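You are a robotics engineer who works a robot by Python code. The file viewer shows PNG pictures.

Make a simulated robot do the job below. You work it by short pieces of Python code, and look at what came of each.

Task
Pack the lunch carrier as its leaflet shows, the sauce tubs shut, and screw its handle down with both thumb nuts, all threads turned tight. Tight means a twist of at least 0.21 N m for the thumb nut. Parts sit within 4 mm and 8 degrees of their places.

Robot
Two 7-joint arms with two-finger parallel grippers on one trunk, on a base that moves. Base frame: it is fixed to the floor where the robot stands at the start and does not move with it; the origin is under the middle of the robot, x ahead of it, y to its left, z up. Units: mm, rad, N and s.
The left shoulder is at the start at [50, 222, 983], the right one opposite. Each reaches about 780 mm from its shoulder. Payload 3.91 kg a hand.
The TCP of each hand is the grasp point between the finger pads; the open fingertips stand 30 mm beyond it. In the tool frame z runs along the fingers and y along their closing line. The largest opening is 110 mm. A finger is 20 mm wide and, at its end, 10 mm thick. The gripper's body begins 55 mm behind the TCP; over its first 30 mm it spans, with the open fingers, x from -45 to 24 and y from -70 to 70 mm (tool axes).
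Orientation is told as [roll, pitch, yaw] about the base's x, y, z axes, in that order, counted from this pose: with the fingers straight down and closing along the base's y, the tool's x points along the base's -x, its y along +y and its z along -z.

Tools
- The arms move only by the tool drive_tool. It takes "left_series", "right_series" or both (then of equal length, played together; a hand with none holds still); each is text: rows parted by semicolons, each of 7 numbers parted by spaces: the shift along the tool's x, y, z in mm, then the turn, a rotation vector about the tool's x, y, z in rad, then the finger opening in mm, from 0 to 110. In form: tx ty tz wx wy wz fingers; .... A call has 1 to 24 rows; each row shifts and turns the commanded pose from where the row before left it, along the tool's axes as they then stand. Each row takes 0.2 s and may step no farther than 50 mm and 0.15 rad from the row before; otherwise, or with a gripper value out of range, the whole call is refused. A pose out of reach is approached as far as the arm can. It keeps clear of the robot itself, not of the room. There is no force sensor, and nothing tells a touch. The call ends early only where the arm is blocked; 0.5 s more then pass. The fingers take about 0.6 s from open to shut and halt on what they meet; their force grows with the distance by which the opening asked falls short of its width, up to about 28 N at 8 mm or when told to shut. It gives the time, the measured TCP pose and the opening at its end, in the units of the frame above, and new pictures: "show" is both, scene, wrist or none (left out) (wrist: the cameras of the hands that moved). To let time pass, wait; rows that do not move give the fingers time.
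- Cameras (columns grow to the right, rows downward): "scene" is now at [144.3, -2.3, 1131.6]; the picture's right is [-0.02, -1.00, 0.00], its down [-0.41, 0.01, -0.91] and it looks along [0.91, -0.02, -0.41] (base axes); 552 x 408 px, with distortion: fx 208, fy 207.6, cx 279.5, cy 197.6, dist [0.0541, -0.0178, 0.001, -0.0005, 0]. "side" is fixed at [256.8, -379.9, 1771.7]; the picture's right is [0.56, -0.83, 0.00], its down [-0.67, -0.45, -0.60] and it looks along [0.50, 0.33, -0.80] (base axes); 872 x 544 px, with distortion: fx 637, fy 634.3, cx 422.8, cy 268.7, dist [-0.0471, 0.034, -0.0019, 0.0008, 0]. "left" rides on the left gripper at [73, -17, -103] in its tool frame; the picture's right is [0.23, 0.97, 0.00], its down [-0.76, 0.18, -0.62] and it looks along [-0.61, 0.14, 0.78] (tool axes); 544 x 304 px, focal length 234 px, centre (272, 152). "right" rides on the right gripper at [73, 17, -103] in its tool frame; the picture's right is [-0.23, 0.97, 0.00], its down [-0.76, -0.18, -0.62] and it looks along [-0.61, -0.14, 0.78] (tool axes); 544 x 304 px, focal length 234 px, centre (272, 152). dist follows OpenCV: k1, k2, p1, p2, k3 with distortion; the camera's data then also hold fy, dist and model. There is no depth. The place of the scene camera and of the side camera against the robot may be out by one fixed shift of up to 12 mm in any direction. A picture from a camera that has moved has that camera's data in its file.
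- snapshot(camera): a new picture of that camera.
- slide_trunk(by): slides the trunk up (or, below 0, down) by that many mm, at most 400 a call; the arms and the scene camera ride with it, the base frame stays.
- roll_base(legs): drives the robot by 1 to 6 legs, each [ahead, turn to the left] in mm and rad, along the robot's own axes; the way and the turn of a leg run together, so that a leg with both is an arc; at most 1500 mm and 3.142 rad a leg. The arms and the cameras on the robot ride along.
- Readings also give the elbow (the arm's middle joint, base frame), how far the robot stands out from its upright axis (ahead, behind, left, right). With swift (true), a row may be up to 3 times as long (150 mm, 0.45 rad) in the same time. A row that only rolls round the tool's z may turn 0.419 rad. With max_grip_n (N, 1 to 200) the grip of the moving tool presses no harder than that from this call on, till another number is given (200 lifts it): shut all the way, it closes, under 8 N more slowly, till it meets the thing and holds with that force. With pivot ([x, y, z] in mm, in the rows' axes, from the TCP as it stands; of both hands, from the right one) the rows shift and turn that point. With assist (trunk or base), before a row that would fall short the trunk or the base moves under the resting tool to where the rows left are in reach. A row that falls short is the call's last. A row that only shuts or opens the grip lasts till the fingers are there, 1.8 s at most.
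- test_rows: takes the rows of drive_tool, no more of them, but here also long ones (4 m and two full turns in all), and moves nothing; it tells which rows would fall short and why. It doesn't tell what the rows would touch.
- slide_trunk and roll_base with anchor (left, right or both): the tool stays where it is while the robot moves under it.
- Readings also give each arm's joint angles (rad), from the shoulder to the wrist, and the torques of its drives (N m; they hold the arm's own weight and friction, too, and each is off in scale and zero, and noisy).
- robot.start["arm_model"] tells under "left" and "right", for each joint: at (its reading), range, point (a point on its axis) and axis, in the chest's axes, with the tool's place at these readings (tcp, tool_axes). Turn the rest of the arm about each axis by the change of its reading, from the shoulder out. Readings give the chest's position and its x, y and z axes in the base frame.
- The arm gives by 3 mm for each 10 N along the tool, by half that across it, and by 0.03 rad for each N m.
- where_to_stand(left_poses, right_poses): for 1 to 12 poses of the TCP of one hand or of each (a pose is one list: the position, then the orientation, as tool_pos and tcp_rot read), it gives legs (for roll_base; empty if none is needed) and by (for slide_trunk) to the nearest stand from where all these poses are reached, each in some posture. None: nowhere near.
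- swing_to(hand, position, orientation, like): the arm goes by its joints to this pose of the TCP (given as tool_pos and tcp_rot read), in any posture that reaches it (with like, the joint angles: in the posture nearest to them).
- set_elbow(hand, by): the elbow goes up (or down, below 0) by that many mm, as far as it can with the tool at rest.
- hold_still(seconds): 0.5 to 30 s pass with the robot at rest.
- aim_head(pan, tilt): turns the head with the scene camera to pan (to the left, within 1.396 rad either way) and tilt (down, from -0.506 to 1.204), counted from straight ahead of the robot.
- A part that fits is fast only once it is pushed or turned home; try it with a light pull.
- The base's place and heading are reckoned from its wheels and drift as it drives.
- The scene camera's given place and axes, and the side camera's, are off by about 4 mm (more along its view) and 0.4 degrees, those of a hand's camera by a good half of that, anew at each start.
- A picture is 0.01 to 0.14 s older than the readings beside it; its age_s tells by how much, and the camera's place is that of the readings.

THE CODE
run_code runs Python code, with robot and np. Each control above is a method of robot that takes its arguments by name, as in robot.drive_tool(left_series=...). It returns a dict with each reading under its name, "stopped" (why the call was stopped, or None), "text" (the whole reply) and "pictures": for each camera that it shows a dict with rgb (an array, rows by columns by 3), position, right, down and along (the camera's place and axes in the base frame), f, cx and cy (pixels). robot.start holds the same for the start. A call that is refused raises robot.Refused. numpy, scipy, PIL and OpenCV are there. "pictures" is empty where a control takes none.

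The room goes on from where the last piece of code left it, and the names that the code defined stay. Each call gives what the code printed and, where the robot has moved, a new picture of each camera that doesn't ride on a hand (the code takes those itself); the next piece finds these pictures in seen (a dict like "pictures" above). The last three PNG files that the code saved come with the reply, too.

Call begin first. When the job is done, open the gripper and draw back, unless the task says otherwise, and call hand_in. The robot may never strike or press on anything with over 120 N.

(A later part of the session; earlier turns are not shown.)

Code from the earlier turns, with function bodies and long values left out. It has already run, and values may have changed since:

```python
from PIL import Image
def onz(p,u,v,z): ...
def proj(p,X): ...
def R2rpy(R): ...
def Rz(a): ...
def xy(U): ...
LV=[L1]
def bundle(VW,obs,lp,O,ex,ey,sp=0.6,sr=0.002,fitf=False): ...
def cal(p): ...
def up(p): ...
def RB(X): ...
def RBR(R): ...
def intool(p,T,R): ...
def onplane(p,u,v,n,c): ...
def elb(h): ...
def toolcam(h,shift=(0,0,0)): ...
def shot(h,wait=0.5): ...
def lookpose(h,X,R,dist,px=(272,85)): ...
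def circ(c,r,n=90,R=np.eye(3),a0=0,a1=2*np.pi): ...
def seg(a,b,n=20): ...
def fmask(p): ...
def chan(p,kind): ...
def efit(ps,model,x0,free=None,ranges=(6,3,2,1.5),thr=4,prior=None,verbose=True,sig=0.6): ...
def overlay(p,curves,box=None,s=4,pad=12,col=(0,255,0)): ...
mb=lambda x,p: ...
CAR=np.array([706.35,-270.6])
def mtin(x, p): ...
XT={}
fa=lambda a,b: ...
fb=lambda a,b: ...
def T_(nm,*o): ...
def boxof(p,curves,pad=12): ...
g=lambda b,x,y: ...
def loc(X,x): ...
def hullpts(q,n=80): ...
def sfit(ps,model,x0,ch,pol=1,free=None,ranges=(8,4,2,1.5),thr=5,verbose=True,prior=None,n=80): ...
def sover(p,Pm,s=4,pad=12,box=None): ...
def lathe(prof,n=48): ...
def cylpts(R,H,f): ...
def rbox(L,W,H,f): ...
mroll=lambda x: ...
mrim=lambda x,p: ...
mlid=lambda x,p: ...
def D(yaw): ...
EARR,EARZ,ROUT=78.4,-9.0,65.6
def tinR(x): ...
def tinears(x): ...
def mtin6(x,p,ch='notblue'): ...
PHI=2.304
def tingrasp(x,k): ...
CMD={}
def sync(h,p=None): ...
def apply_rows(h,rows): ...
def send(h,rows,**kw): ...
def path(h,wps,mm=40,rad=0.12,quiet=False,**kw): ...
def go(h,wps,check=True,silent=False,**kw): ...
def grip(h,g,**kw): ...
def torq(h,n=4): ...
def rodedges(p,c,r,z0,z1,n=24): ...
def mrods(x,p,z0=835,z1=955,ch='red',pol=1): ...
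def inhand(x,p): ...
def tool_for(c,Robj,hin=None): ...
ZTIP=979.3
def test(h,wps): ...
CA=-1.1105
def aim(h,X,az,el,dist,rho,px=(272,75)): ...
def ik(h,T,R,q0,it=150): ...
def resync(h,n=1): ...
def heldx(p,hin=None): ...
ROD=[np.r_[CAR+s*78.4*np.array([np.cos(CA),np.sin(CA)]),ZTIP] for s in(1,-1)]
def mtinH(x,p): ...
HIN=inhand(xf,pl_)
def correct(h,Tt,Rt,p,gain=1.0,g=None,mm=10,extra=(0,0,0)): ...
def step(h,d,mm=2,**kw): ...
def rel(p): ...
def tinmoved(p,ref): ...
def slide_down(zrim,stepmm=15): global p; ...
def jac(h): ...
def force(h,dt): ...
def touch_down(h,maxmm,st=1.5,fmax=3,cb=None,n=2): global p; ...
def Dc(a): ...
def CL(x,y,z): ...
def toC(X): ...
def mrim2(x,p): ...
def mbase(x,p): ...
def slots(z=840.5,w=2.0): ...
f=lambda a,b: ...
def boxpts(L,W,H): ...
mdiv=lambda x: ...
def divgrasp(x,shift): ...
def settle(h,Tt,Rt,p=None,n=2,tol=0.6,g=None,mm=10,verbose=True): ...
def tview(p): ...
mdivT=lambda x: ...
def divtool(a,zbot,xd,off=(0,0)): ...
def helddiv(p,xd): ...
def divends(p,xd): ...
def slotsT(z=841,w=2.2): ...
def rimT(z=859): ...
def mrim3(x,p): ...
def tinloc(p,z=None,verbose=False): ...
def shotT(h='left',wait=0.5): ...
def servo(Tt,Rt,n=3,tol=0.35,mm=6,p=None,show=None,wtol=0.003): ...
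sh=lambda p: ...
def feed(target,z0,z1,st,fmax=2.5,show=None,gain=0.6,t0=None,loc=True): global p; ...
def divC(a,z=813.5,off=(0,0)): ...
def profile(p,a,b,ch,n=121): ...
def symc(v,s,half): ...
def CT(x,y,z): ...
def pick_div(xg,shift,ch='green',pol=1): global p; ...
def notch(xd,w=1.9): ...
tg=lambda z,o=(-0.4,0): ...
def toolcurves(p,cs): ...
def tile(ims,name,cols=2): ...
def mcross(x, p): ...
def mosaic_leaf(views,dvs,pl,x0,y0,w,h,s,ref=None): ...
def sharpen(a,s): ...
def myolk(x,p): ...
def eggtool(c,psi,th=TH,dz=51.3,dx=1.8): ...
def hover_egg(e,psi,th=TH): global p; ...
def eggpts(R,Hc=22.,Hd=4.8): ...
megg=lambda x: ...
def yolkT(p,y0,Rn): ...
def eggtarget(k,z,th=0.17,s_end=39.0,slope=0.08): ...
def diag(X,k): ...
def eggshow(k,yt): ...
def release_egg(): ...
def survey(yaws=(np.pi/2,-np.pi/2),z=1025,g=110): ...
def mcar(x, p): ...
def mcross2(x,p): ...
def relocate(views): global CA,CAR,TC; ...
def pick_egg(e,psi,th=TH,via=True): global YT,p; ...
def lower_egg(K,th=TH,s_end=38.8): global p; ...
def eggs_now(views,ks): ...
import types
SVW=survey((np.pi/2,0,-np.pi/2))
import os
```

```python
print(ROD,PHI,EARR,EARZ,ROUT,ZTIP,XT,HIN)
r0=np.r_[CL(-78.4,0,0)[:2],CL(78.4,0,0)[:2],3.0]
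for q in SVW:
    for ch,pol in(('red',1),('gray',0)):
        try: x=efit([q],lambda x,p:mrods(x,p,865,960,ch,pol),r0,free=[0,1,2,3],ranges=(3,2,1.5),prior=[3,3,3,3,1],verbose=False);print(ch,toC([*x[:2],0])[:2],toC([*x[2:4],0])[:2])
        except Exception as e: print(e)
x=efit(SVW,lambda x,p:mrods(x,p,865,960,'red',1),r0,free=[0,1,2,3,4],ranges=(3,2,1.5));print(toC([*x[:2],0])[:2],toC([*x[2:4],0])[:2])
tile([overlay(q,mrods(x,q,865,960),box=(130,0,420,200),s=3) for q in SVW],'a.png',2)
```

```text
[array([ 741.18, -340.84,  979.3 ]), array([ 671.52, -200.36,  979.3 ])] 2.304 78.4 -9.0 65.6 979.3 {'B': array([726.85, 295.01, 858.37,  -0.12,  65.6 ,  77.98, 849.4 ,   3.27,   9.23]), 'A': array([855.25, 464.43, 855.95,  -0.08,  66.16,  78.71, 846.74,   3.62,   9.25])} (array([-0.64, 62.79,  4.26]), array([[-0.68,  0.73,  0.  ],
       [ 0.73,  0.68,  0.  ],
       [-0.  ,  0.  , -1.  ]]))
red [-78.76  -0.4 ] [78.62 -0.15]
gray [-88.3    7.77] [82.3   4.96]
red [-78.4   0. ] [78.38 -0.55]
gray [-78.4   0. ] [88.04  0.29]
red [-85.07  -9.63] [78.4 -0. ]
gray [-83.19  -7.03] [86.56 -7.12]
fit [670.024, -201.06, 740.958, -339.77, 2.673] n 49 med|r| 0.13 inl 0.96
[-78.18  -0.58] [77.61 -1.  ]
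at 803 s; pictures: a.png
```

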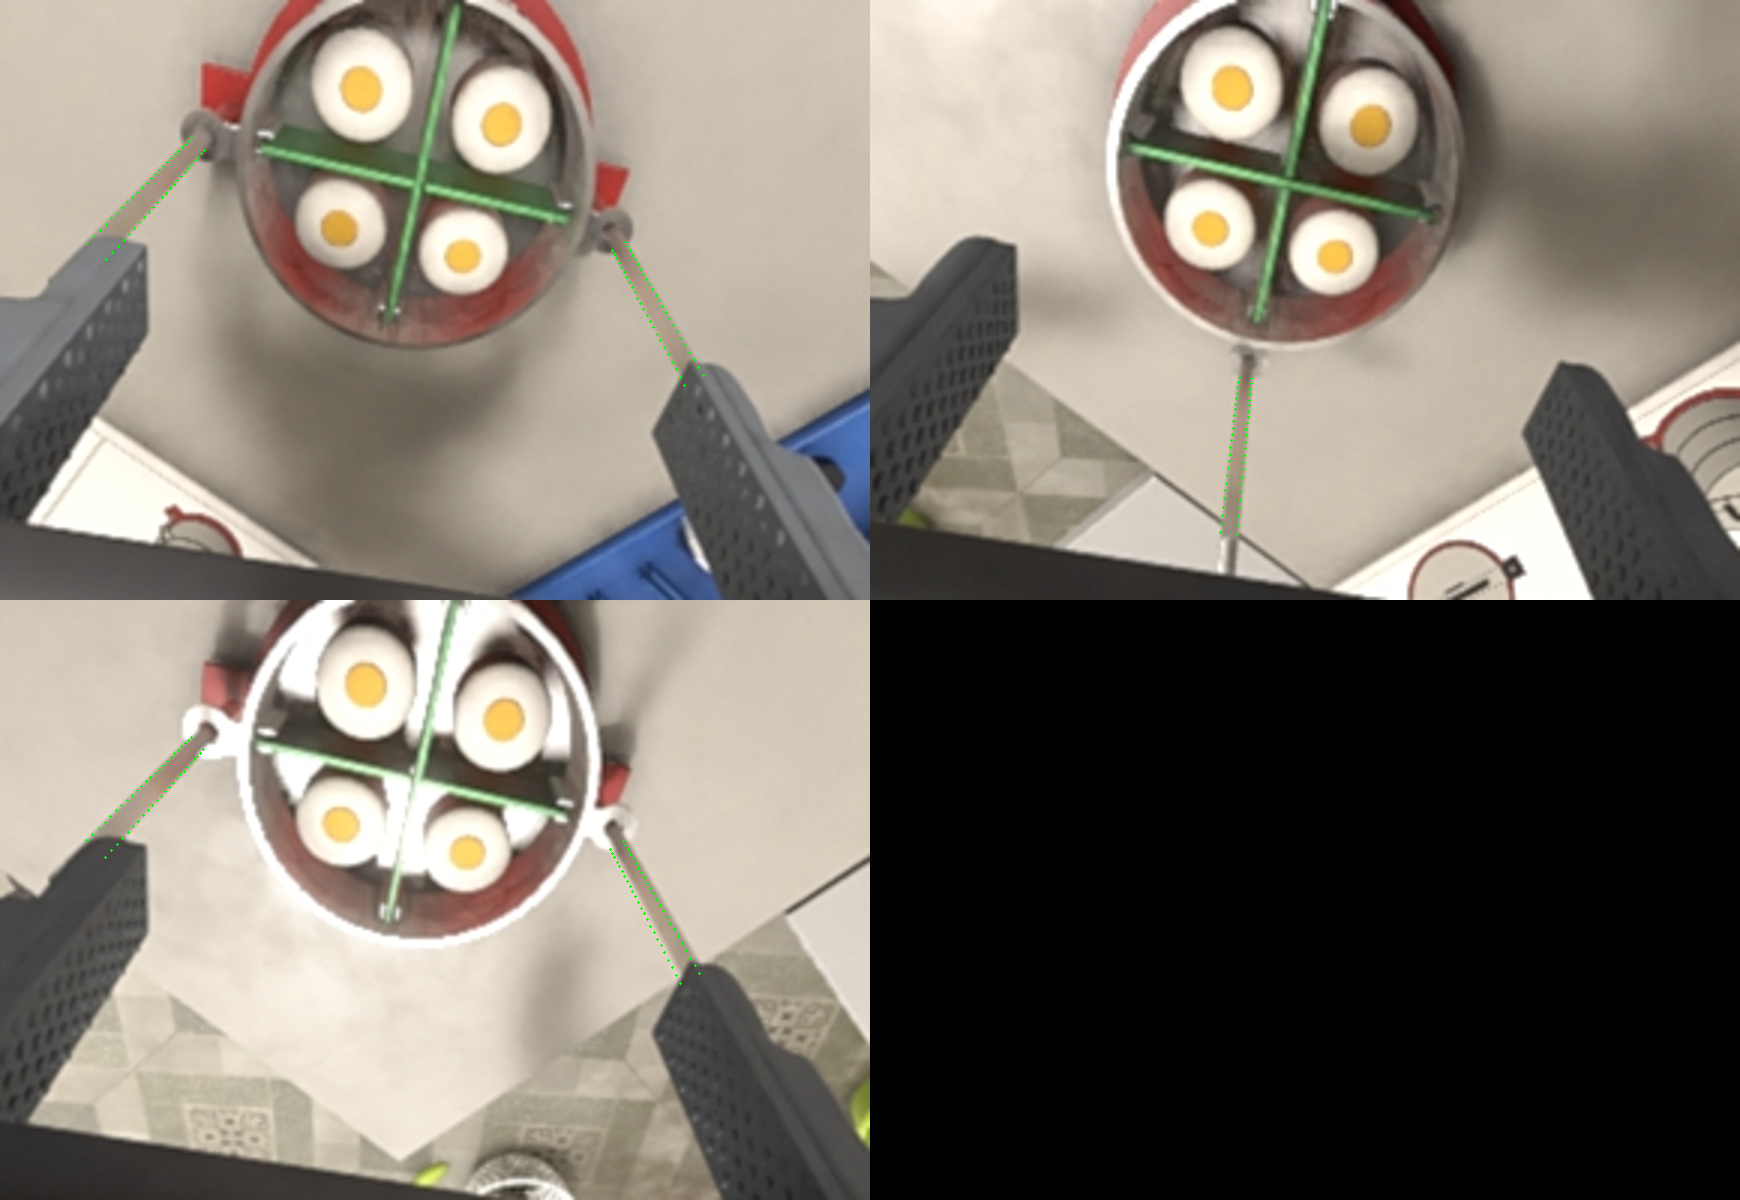

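```python
for q in SVW:
    d=tinloc(q);xb=efit([q],mcar,[*CAR,CA,807.6],free=[0,1,2],ranges=(3,2,1.5),thr=12,verbose=False)
    print('base rel tin',toC([*(xb[:2]-d[:2]),0])[:2],'d',d,'yaw %.4f'%xb[2])
print('CA %.4f'%CA)
ROD=[CL(78.4,0,ZTIP),CL(-78.4,0,ZTIP)]
xB=np.array([726.85,295.0,857,-0.118,0,0])
for k in(-1,0):
    G,Rg=tingrasp(xB,k);print(k,G,R2rpy(Rg),test('left',[(xy([800,20,1050]),D(-1.5),26),(G+[0,0,1000],Rg,26),(G+[0,0,861],Rg,26)]))
```

```text
base rel tin [-0.66 -1.5 ] d [ 0.07 -0.21  0.47] yaw -1.0933
base rel tin [ 0.53 -1.02] d [-0.69  0.26  0.51] yaw -1.0954
base rel tin [-0.39 -0.05] d [ 0.6  -0.04  0.49] yaw -1.0906
CA -1.0954
-1 [674.99 258.35   0.  ] [ 0.    0.   -0.96] every row is in reach
0 [778.71 331.65   0.  ] [0.   0.   2.19] left hand would fall short: row 5, 6 (row 5: joint 6, 7 at its end (1 is at the shoulder); short by 65.0 mm and 0.401 rad; another posture of the arm reaches the last pose; with assist the robot looks for a place from which the rows are in reach)
at 803 s; pictures: scene, side
```

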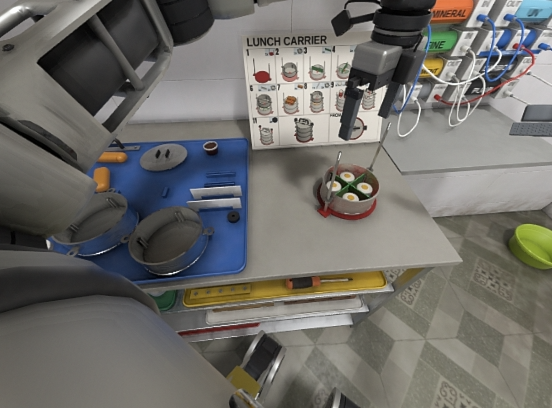

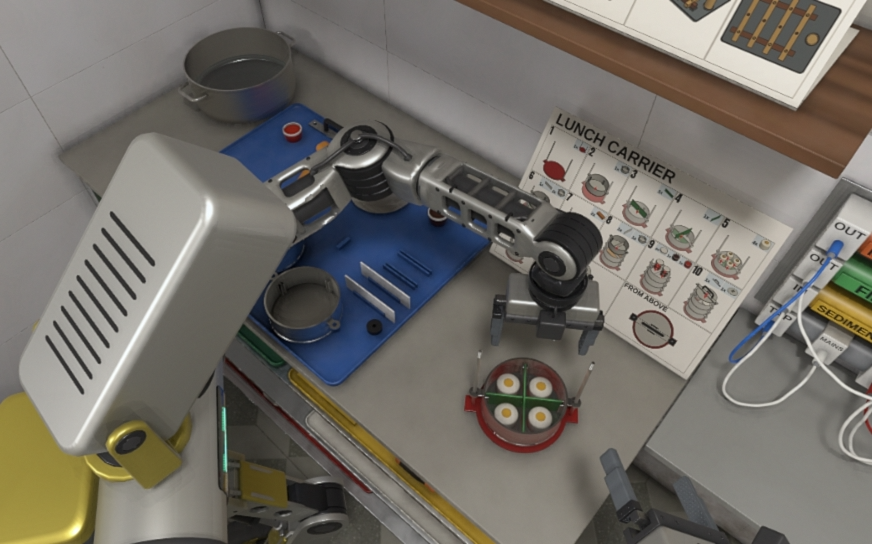

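```python
RC=CL(-0.1,-0.5,0)[:2];ROD=[np.r_[RC+s*78.4*np.array([np.cos(CA),np.sin(CA)]),ZTIP] for s in(1,-1)]
G,Rg=tingrasp(xB,-1)
go('left',[(xy([800,20,1050]),D(-1.5),26),(G+[0,0,1000],Rg,26),(G+[0,0,940],Rg,26,20)],max_grip_n=200)
p=shot('left');x=efit([p],mtin6,xB,free=[0,1,3],ranges=(4,2,1.5));pa=p
G,Rg=tingrasp(x,-1);p=settle('left',G+[0,0,900],Rg,p)
x2=efit([p],mtin6,x,free=[0,1,3],ranges=(3,2,1.5))
tile([overlay(pa,mtin6(x,pa),box=(0,0,544,304),s=3),overlay(p,mtin6(x2,p),box=(0,0,544,304),s=3)],'a.png',1)
```

```text
l xyz [674.3 257.9 939.7] err [-0.7 -0.5 -0.3] [ 3. -2. -0.] gap 26.0 q [ 1.62  2.43 -1.51  2.42  1.61 -1.67 -0.2 ] elb [ 388.  496. 1099.] 
fit [726.186, 295.96, 857.0, -0.119, 0.0, 0.0] n 196 med|r| 0.13 inl 0.91
settled, lacks [ 0.83  0.15 -0.45] [-2.8  1.5 -0. ]
fit [725.482, 295.867, 857.0, -0.119, 0.0, 0.0] n 206 med|r| 0.14 inl 0.89
at 812 s; pictures: scene, side, a.png
```

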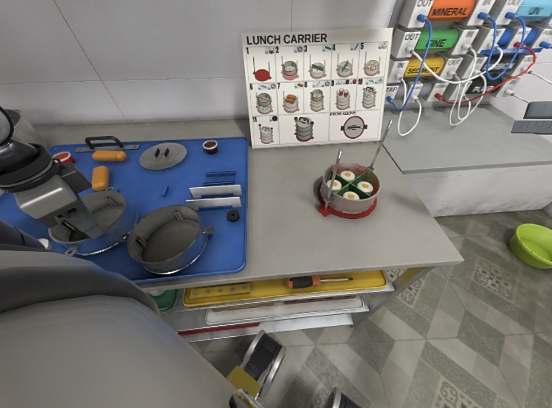

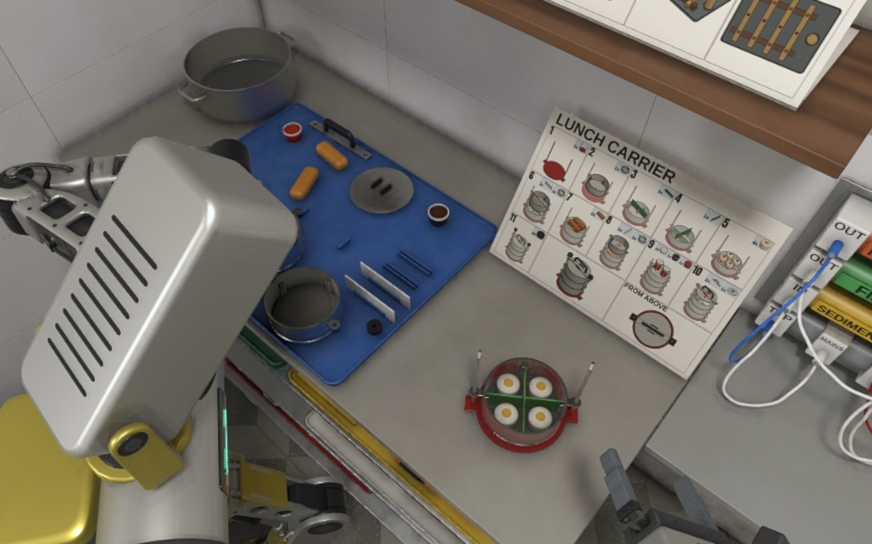

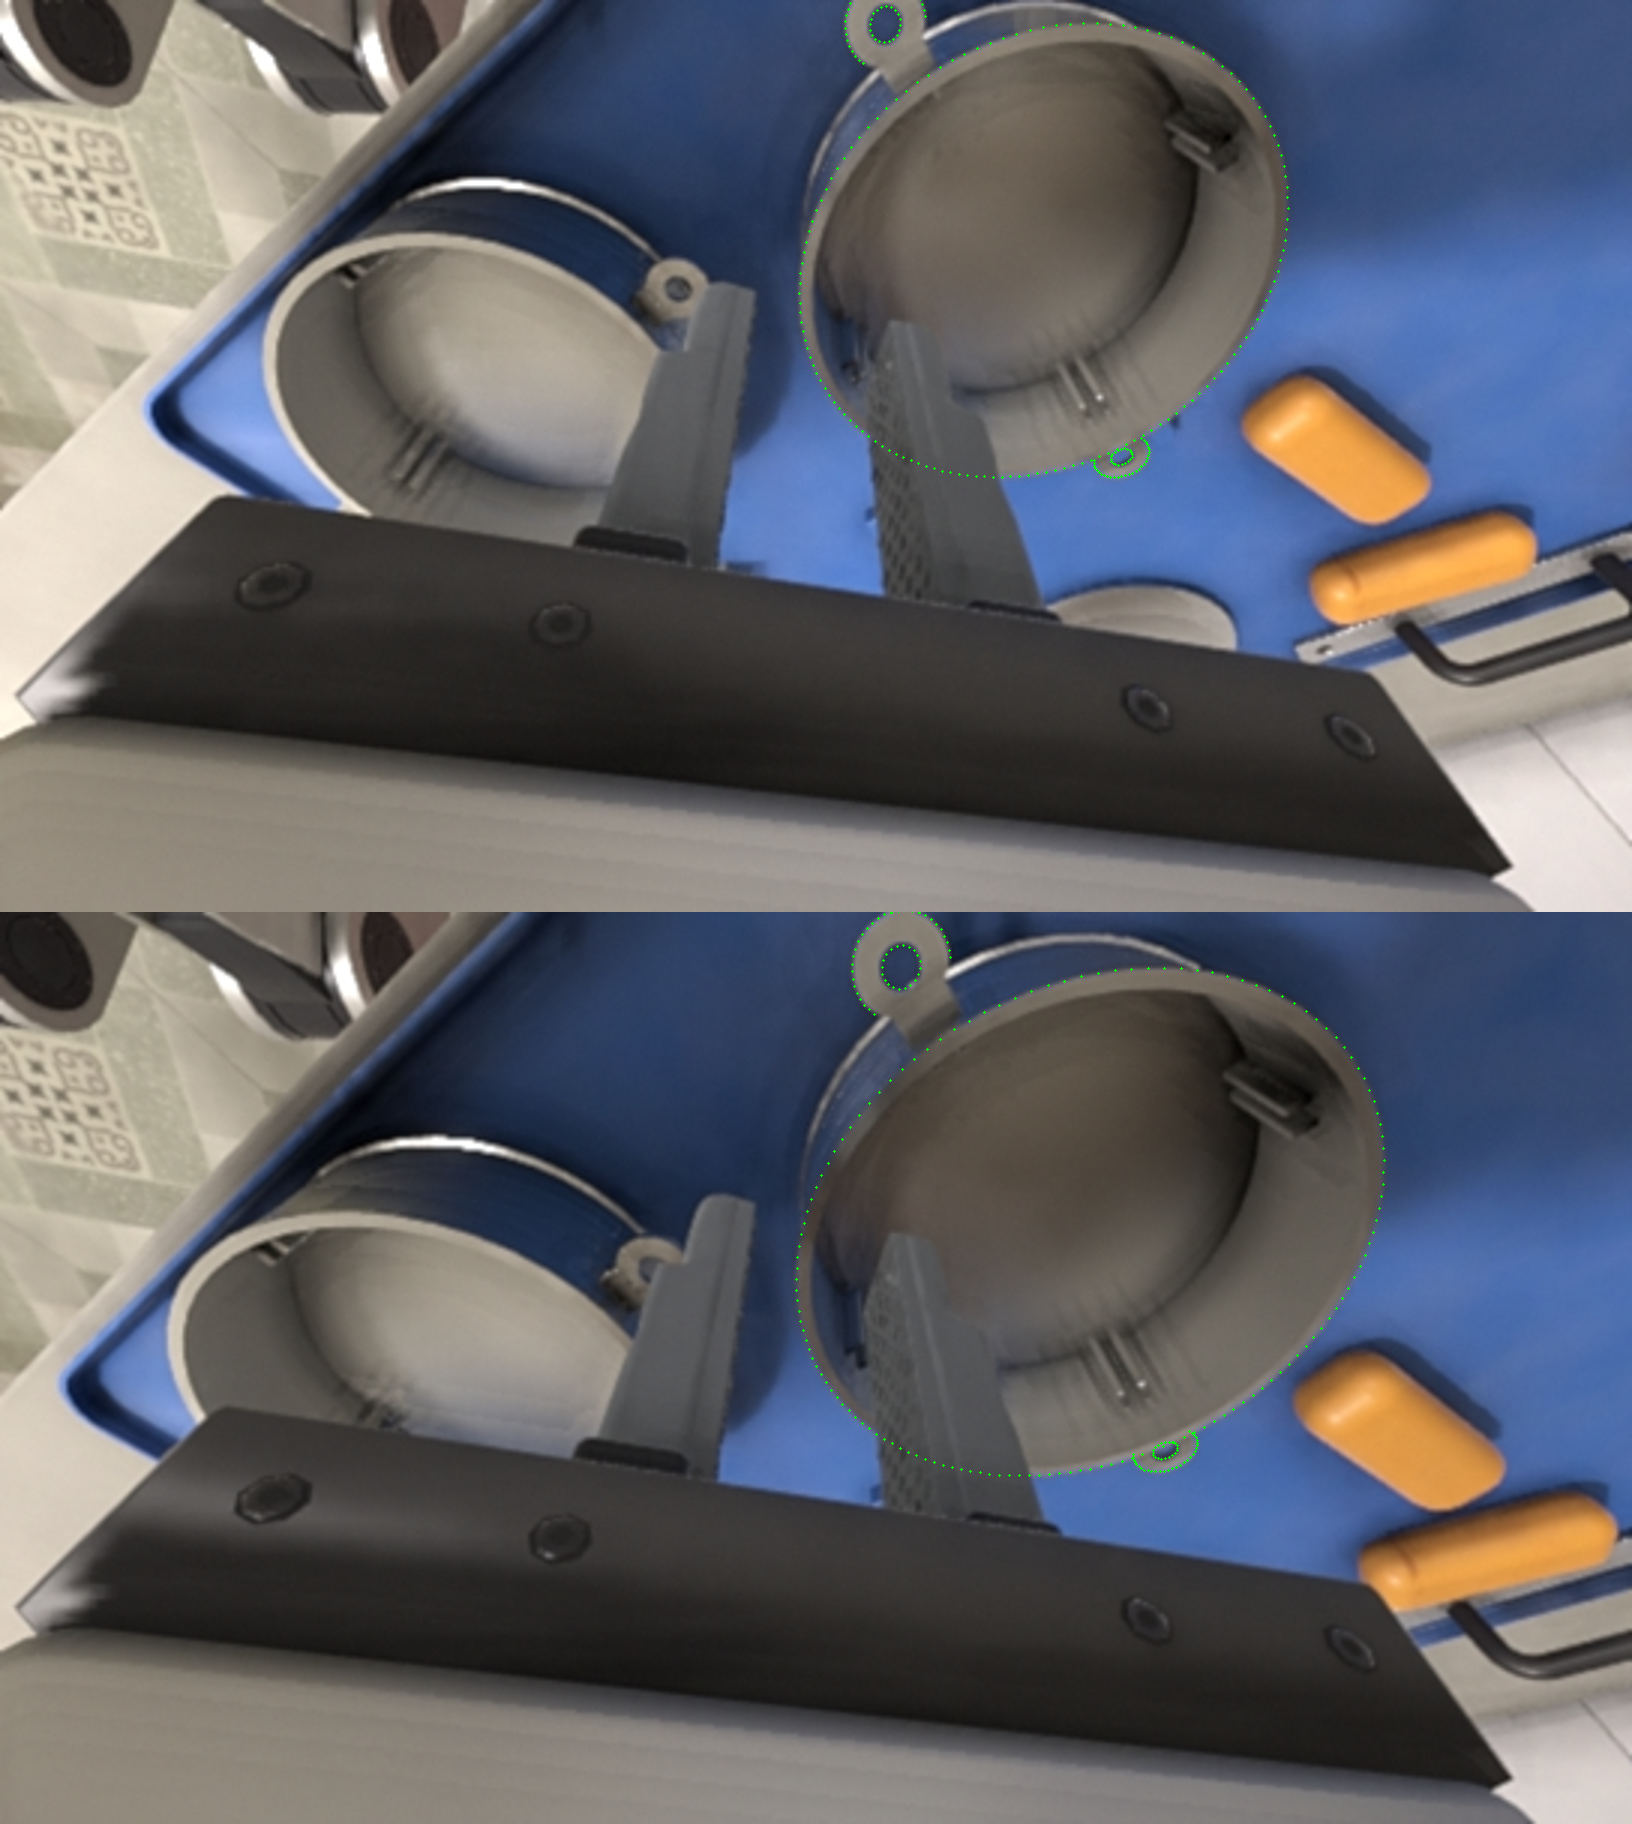

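```python
eC=onz(pa,678/3,288/3,848);cC=onz(pa,490/3,360/3,857);print(eC,cC)
xC=np.r_[660,130,857,np.arctan2(*(eC-[660,130,0])[1::-1]),0,0]
xC=efit([pa,p],mtin6,xC,free=[0,1,3],ranges=(14,8,4,2,1.5));imC=overlay(pa,mtin6(xC,pa),box=(0,0,300,200),s=3)
G,Rg=tingrasp((x+x2)/2,-1)
t0=torq('left',2)
correct('left',G+[0,0,861],Rg,p,mm=8);p=shot('left');print('F',force('left',torq('left',2)-t0))
x3=efit([p],mtin6,x2,free=[0,1,3],ranges=(3,2,1.5));print(inhand(x3,p))
G,Rg=tingrasp(x3,-1);p=settle('left',G+[0,0,861],Rg,p,n=1)
grip('left',0);p=shot('left');x4=efit([p],mtin6,x3,free=[0,1,2,3,4,5],ranges=(3,2,1.5));print(inhand(x4,p))
step('left',[0,0,10],mm=4);step('left',[0,0,15],mm=8);p=shot('left')
HIN=inhand(x4,dict(T=CMD['left'][0]-[0,0,25],R=CMD['left'][1]))
x5=efit([p],mtin6,x4+[0,0,25,0,0,0],free=[0,1,2,3,4,5],ranges=(3,2,1.5));HIN=inhand(x5,p);print(HIN)
tile([imC,overlay(p,mtin6(x5,p),box=(0,0,544,304),s=3)],'a.png',1)
```

```text
[660.39 219.66 848.  ] [636.59 164.99 857.  ]
fit [650.751, 141.585, 857.0, 1.455, 0.0, 0.0] n 175 med|r| 0.25 inl 0.70
F [ 0.42  1.12 -1.3 ]
fit [725.706, 294.887, 857.0, -0.124, 0.0, 0.0] n 138 med|r| 0.61 inl 0.49
(array([-0.13, 62.12,  3.21]), array([[-0.67,  0.74, -0.  ],
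       [ 0.74,  0.67, -0.  ],
       [-0.  , -0.  , -1.  ]]))
settled, lacks [-0.02 -0.93 -0.14] [ 2.2 -3.2 -4.5]
gap 3.5 
fit [724.835, 295.429, 855.742, -0.121, -0.002, 0.001] n 122 med|r| 0.15 inl 0.80
(array([-0.38, 63.19,  5.31]), array([[-0.67,  0.74,  0.01],
       [ 0.74,  0.67,  0.  ],
       [-0.  ,  0.01, -1.  ]]))
fit [725.839, 295.014, 880.44, -0.124, -0.005, 0.001] n 115 med|r| 0.16 inl 0.83
(array([-0.53, 63.33,  5.5 ]), array([[-0.67,  0.74,  0.01],
       [ 0.74,  0.67,  0.  ],
       [-0.  ,  0.01, -1.  ]]))
at 820 s; pictures: scene, side, a.png
```

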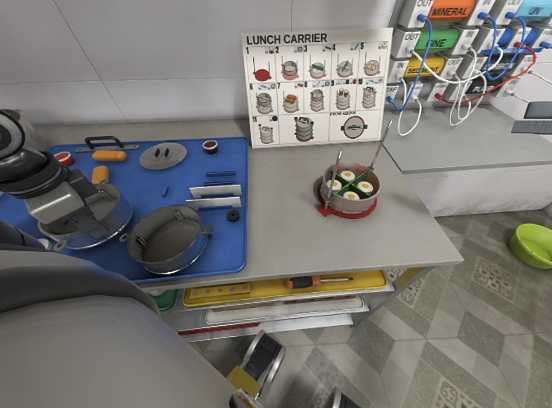

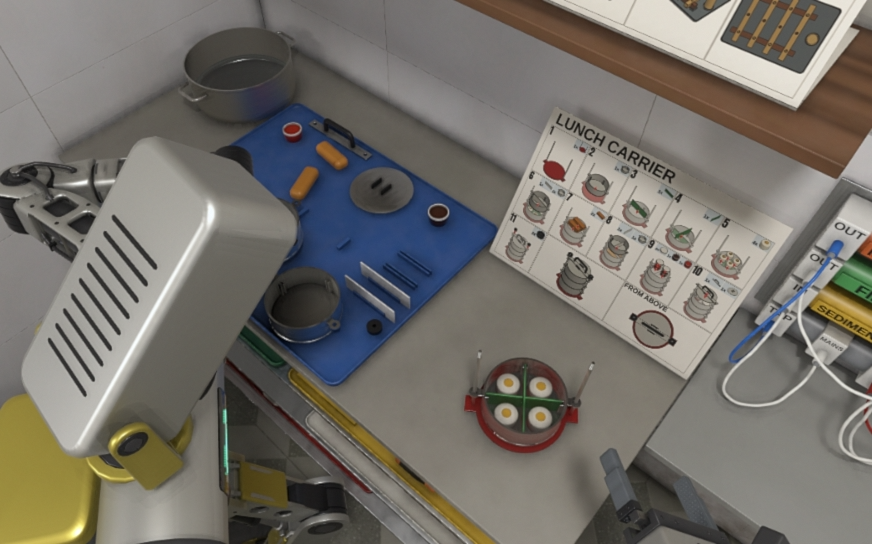

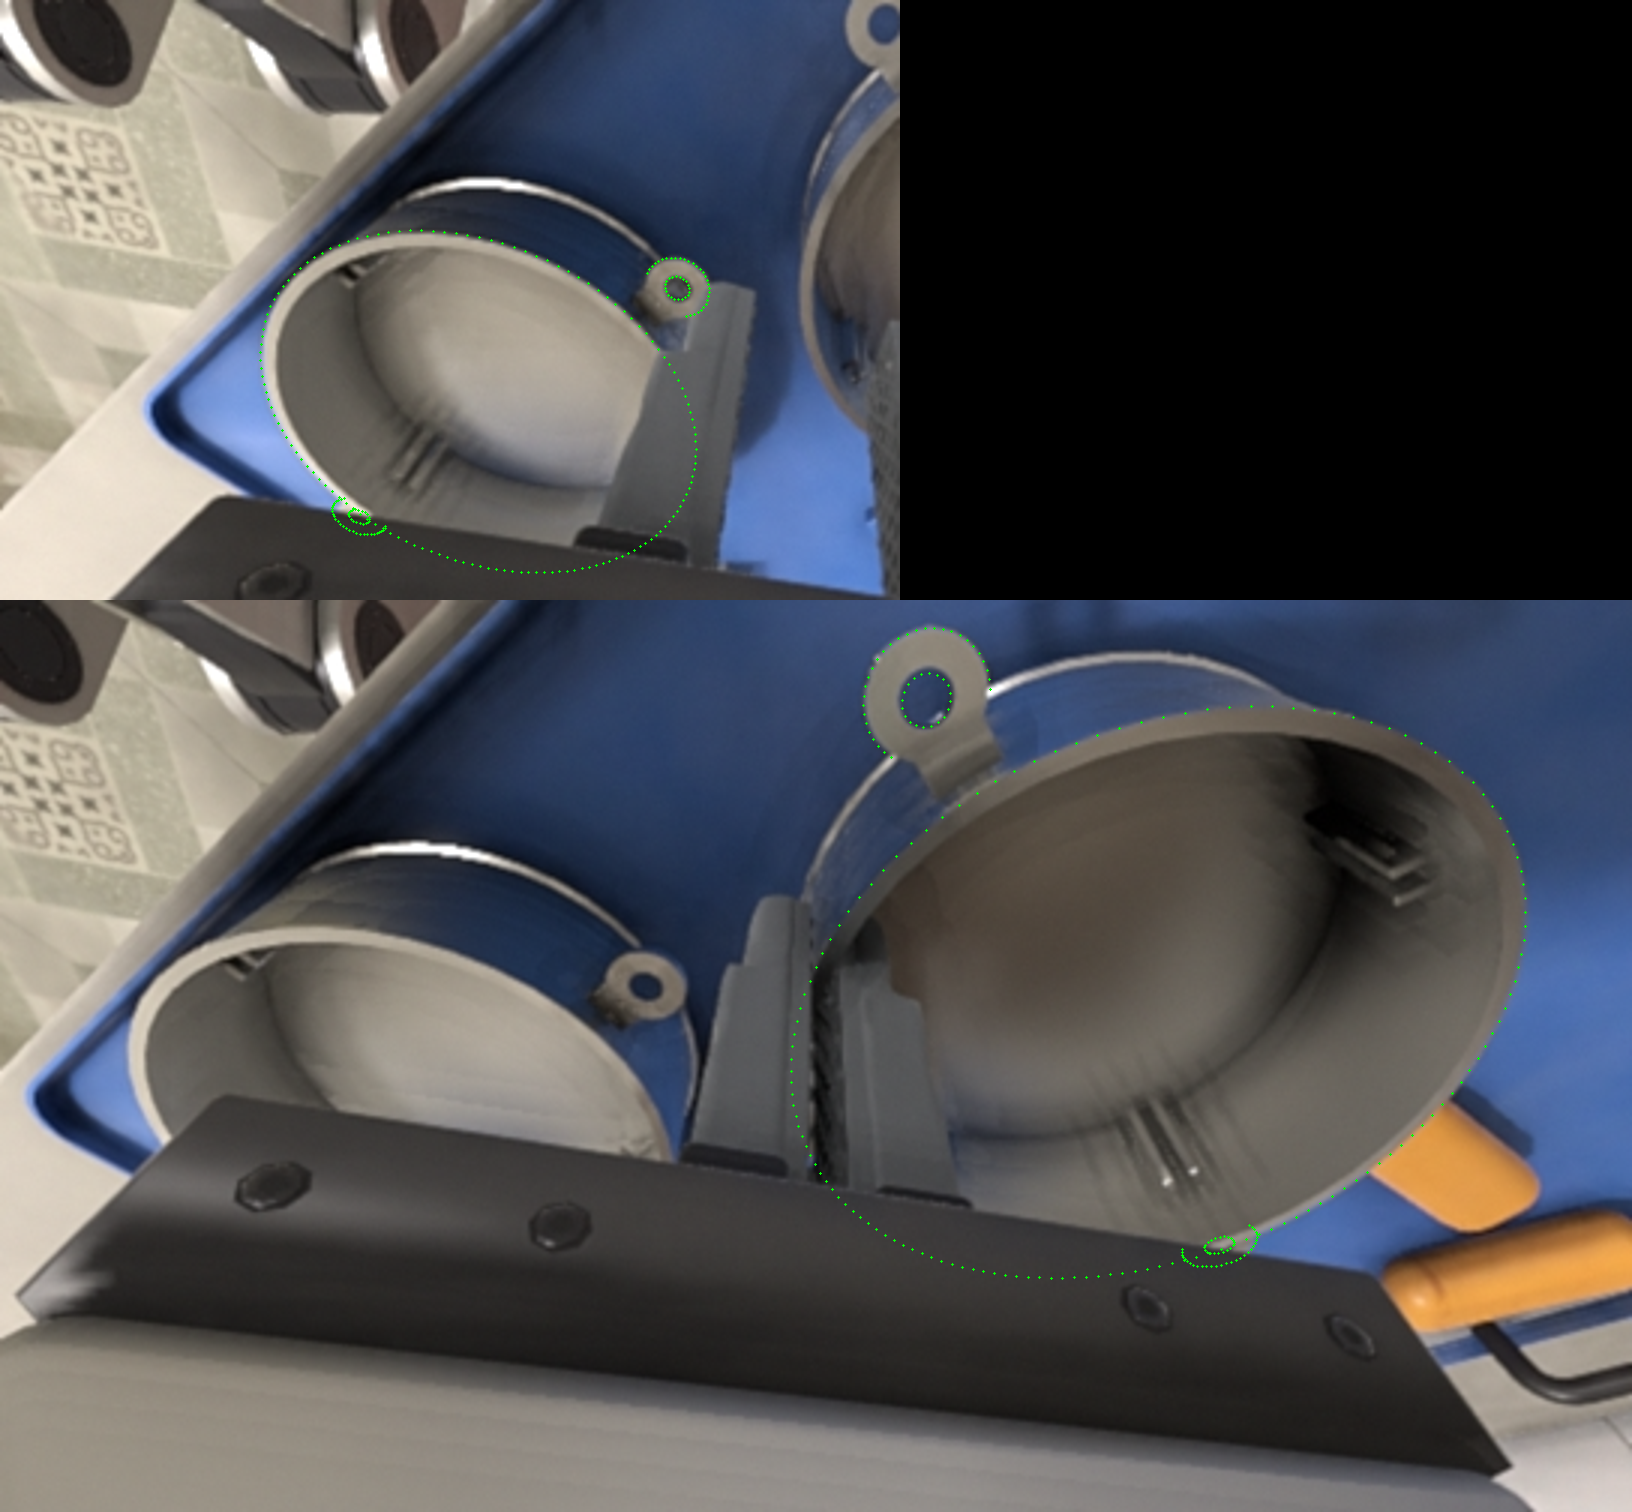

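```python
Th,Rh=tool_for([*RC,ZTIP+80],Rz(CA));print(Th,R2rpy(Rh))
go('left',[(np.r_[CMD['left'][0][:2],980],None,None,20),(xy([760,60,1065]),Rh,None,25),(Th,Rh,None,25)])
p=shot('left');p=settle('left',Th,Rh,p,n=1)
xh=efit([p],mtinH,heldx(p),ranges=(3,2,1.5),prior=[1,1,1,.01,.01,.01]);print(inhand(xh,p),rel(p))
pr=shot('right',0)
rods=lambda z0=900:[seg(np.r_[r[:2],z0],r,20) for r in ROD]+[circ(r,3,16) for r in ROD]
tile([overlay(p,mtinH(xh,p)+rods(),box=(0,0,544,304),s=3),overlay(pr,mtinH(xh,pr)+rods(),box=(0,0,544,304),s=3)],'a.png',1)
```

```text
[ 646.63 -247.92 1064.62] [ 0.    0.01 -1.93]
l xyz [ 646.  -246.8 1064.1] err [-0.6  1.1 -0.5] [ 5. -3.  2.] gap 3.5 q [ 1.84  0.39 -1.49  1.51  1.81 -1.78 -0.01] elb [ 712.  119. 1193.] 
settled, lacks [ 0.72  0.43 -0.44] [ 4.3 -3.9  7.4]
fit [704.877, -271.218, 1059.602, -1.11, -0.005, 0.003] n 96 med|r| 0.12 inl 0.90
(array([-0.43, 63.24,  5.51]), array([[-0.68,  0.73,  0.01],
       [ 0.73,  0.68,  0.  ],
       [-0.  ,  0.01, -1.  ]])) [[-1.46 -1.2  71.47]
 [-0.43 -0.67 71.15]]
at 828 s; pictures: scene, side, a.png
```

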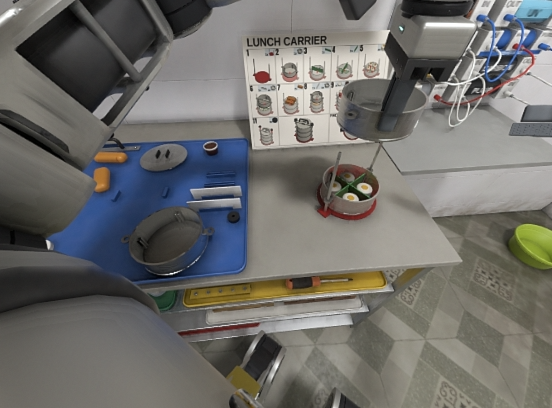

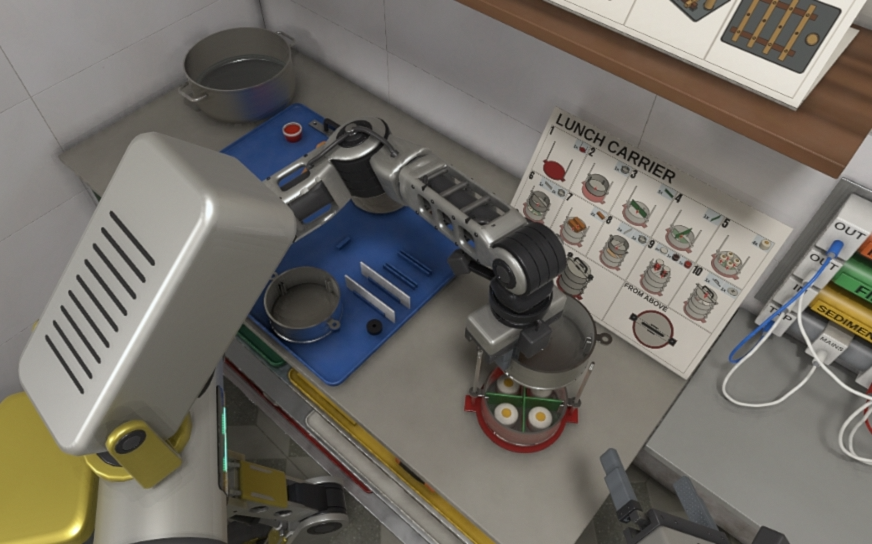

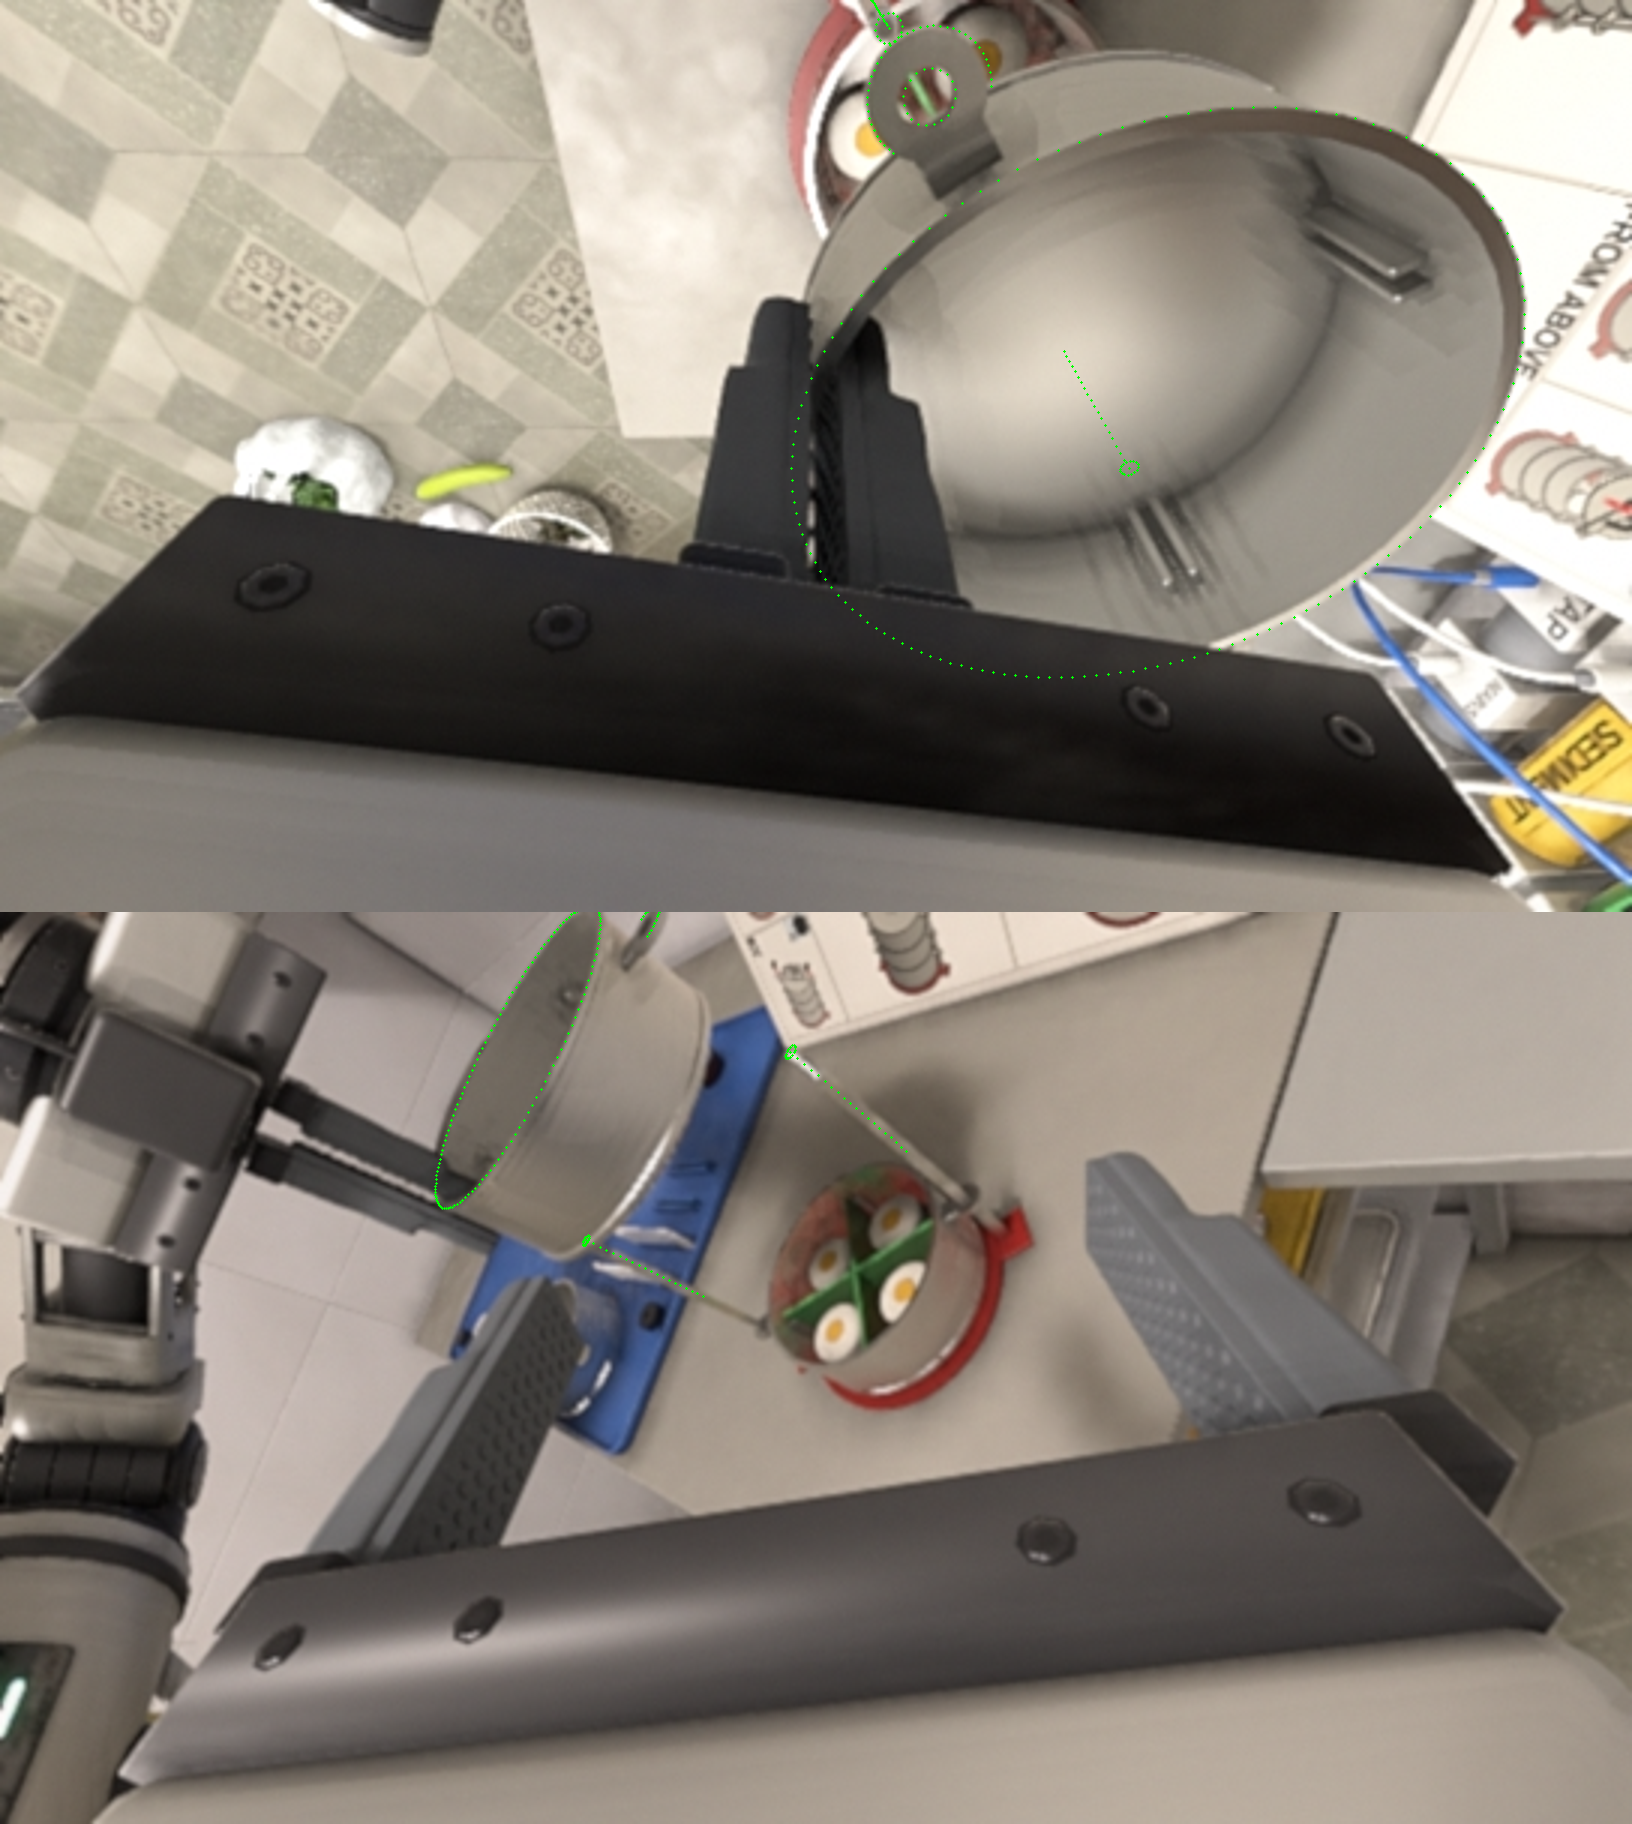

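```python
HIN=inhand((xh),p)
def align(zrim,n=4,tol=0.5):
    global p
    Th,Rh=tool_for([*RC,zrim],Rz(CA))
    for i in range(n):
        r=rel(p);print('  rel',(r@Rz(CA)).ravel().round(2))
        if abs(r[:,:2]).max()<tol and abs(heldx(p)[2]-zrim)<1: break
        correct('left',Th,Rh,p,gain=1 if abs(heldx(p)[2]-zrim)>3 else 0.7,mm=8);p=shot('left')
    else: print('  rel',(rel(p)@Rz(CA)).ravel().round(2))
def earviews(name='a.png',extra=[]):
    global pr
    pr=shot('right',0);xh=heldx(p);e=tinears(xh);cur=[circ(c,4,24,tinR(xh)) for c in e]+[circ(r,3,16) for r in ROD]
    def bx(q,X,w): u=proj(q,X)[0].round().astype(int);return (max(0,u[0]-w),max(0,u[1]-w),max(0,u[0]-w)+2*w,max(0,u[1]-w)+2*w)
    tile([overlay(p,cur,box=bx(p,e[1],32),s=10),overlay(p,[],box=bx(p,e[1],32),s=10),overlay(pr,cur,box=bx(pr,e[0],24),s=13),overlay(pr,[],box=bx(pr,e[0],24),s=13)]+extra,name,2)
align(ZTIP+15);earviews()
```

```text
rel [ 0.26 -2.36 71.52  0.28 -0.13 71.09]
  rel [-0.26  0.69  5.61 -0.25  0.15  4.94]
  rel [-0.17  1.64  5.18 -0.17  0.97  5.77]
  rel [ 0.93 -1.19  6.21  0.93 -0.28  5.87]
  rel [-0.37  0.27  6.12 -0.37 -0.48  5.97]
at 834 s; pictures: scene, side, a.png
```

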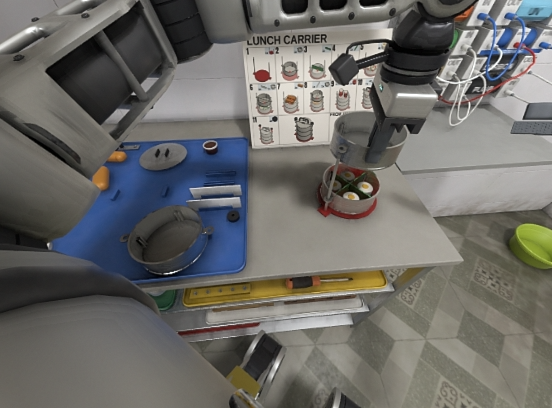

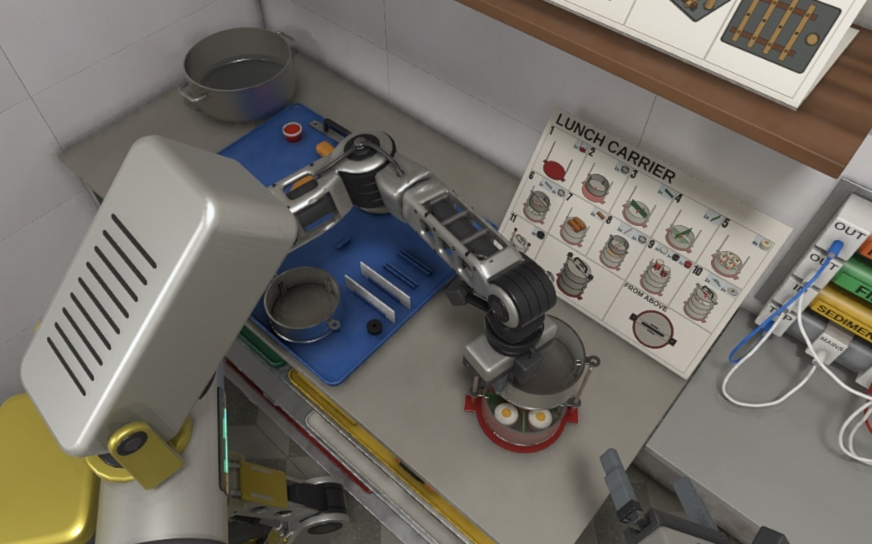

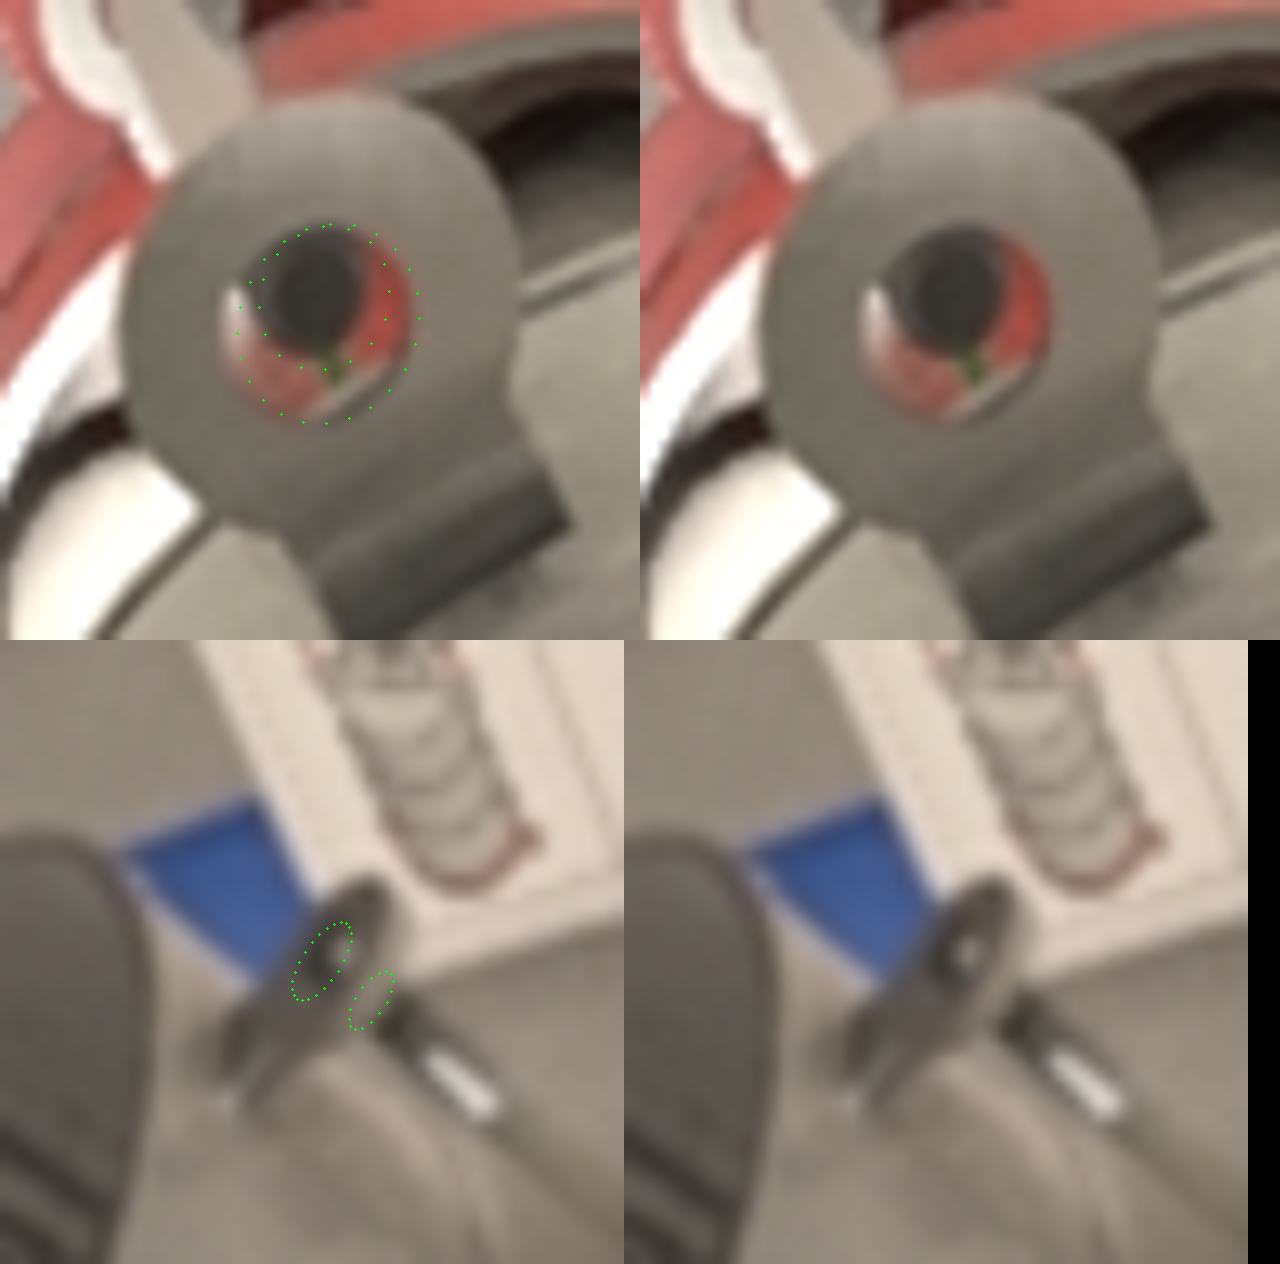

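```python
def thread_tin(n=8,st=2):
    global p
    t0=torq('left',3)
    for i in range(n):
        Th,Rh=tool_for([*RC,heldx(p)[2]],Rz(CA));correct('left',Th,Rh,p,gain=0.35,mm=2,extra=(0,0,-st))
        F=force('left',torq('left',2)-t0);p=shot('left',0);print((rel(p)@Rz(CA)).ravel().round(1),'F',F.round(1))
        if F[2]>2.5: return False
    return True
ok=thread_tin();earviews()
```

```text
[-0.   0.9  3.5 -0.   0.1  3.8] F [-0.   0.  -0.1]
[-0.2  0.2  1.7 -0.2 -0.4  1.7] F [0.  0.  0.1]
[-0.2 -0.9  1.4 -0.2 -0.3  1. ] F [0.  0.2 0.1]
[ 0.7 -1.3 -1.   0.7 -0.5 -1.6] F [-0.1 -0.1 -0. ]
[-0.5 -0.8 -3.4 -0.5 -1.5 -3.4] F [ 0.2 -0.   0.2]
[-0.2  1.1 -5.8 -0.2  0.4 -5.6] F [ 0.1 -0.  -0.1]
[ 0.8  0.2 -7.8  0.8  1.  -7.7] F [ 0.1 -0.2 -0.4]
[ -0.6  -0.5 -10.5  -0.6   0.3 -10.2] F [-0.  -0.1 -0. ]
at 848 s; pictures: scene, side, a.png
```

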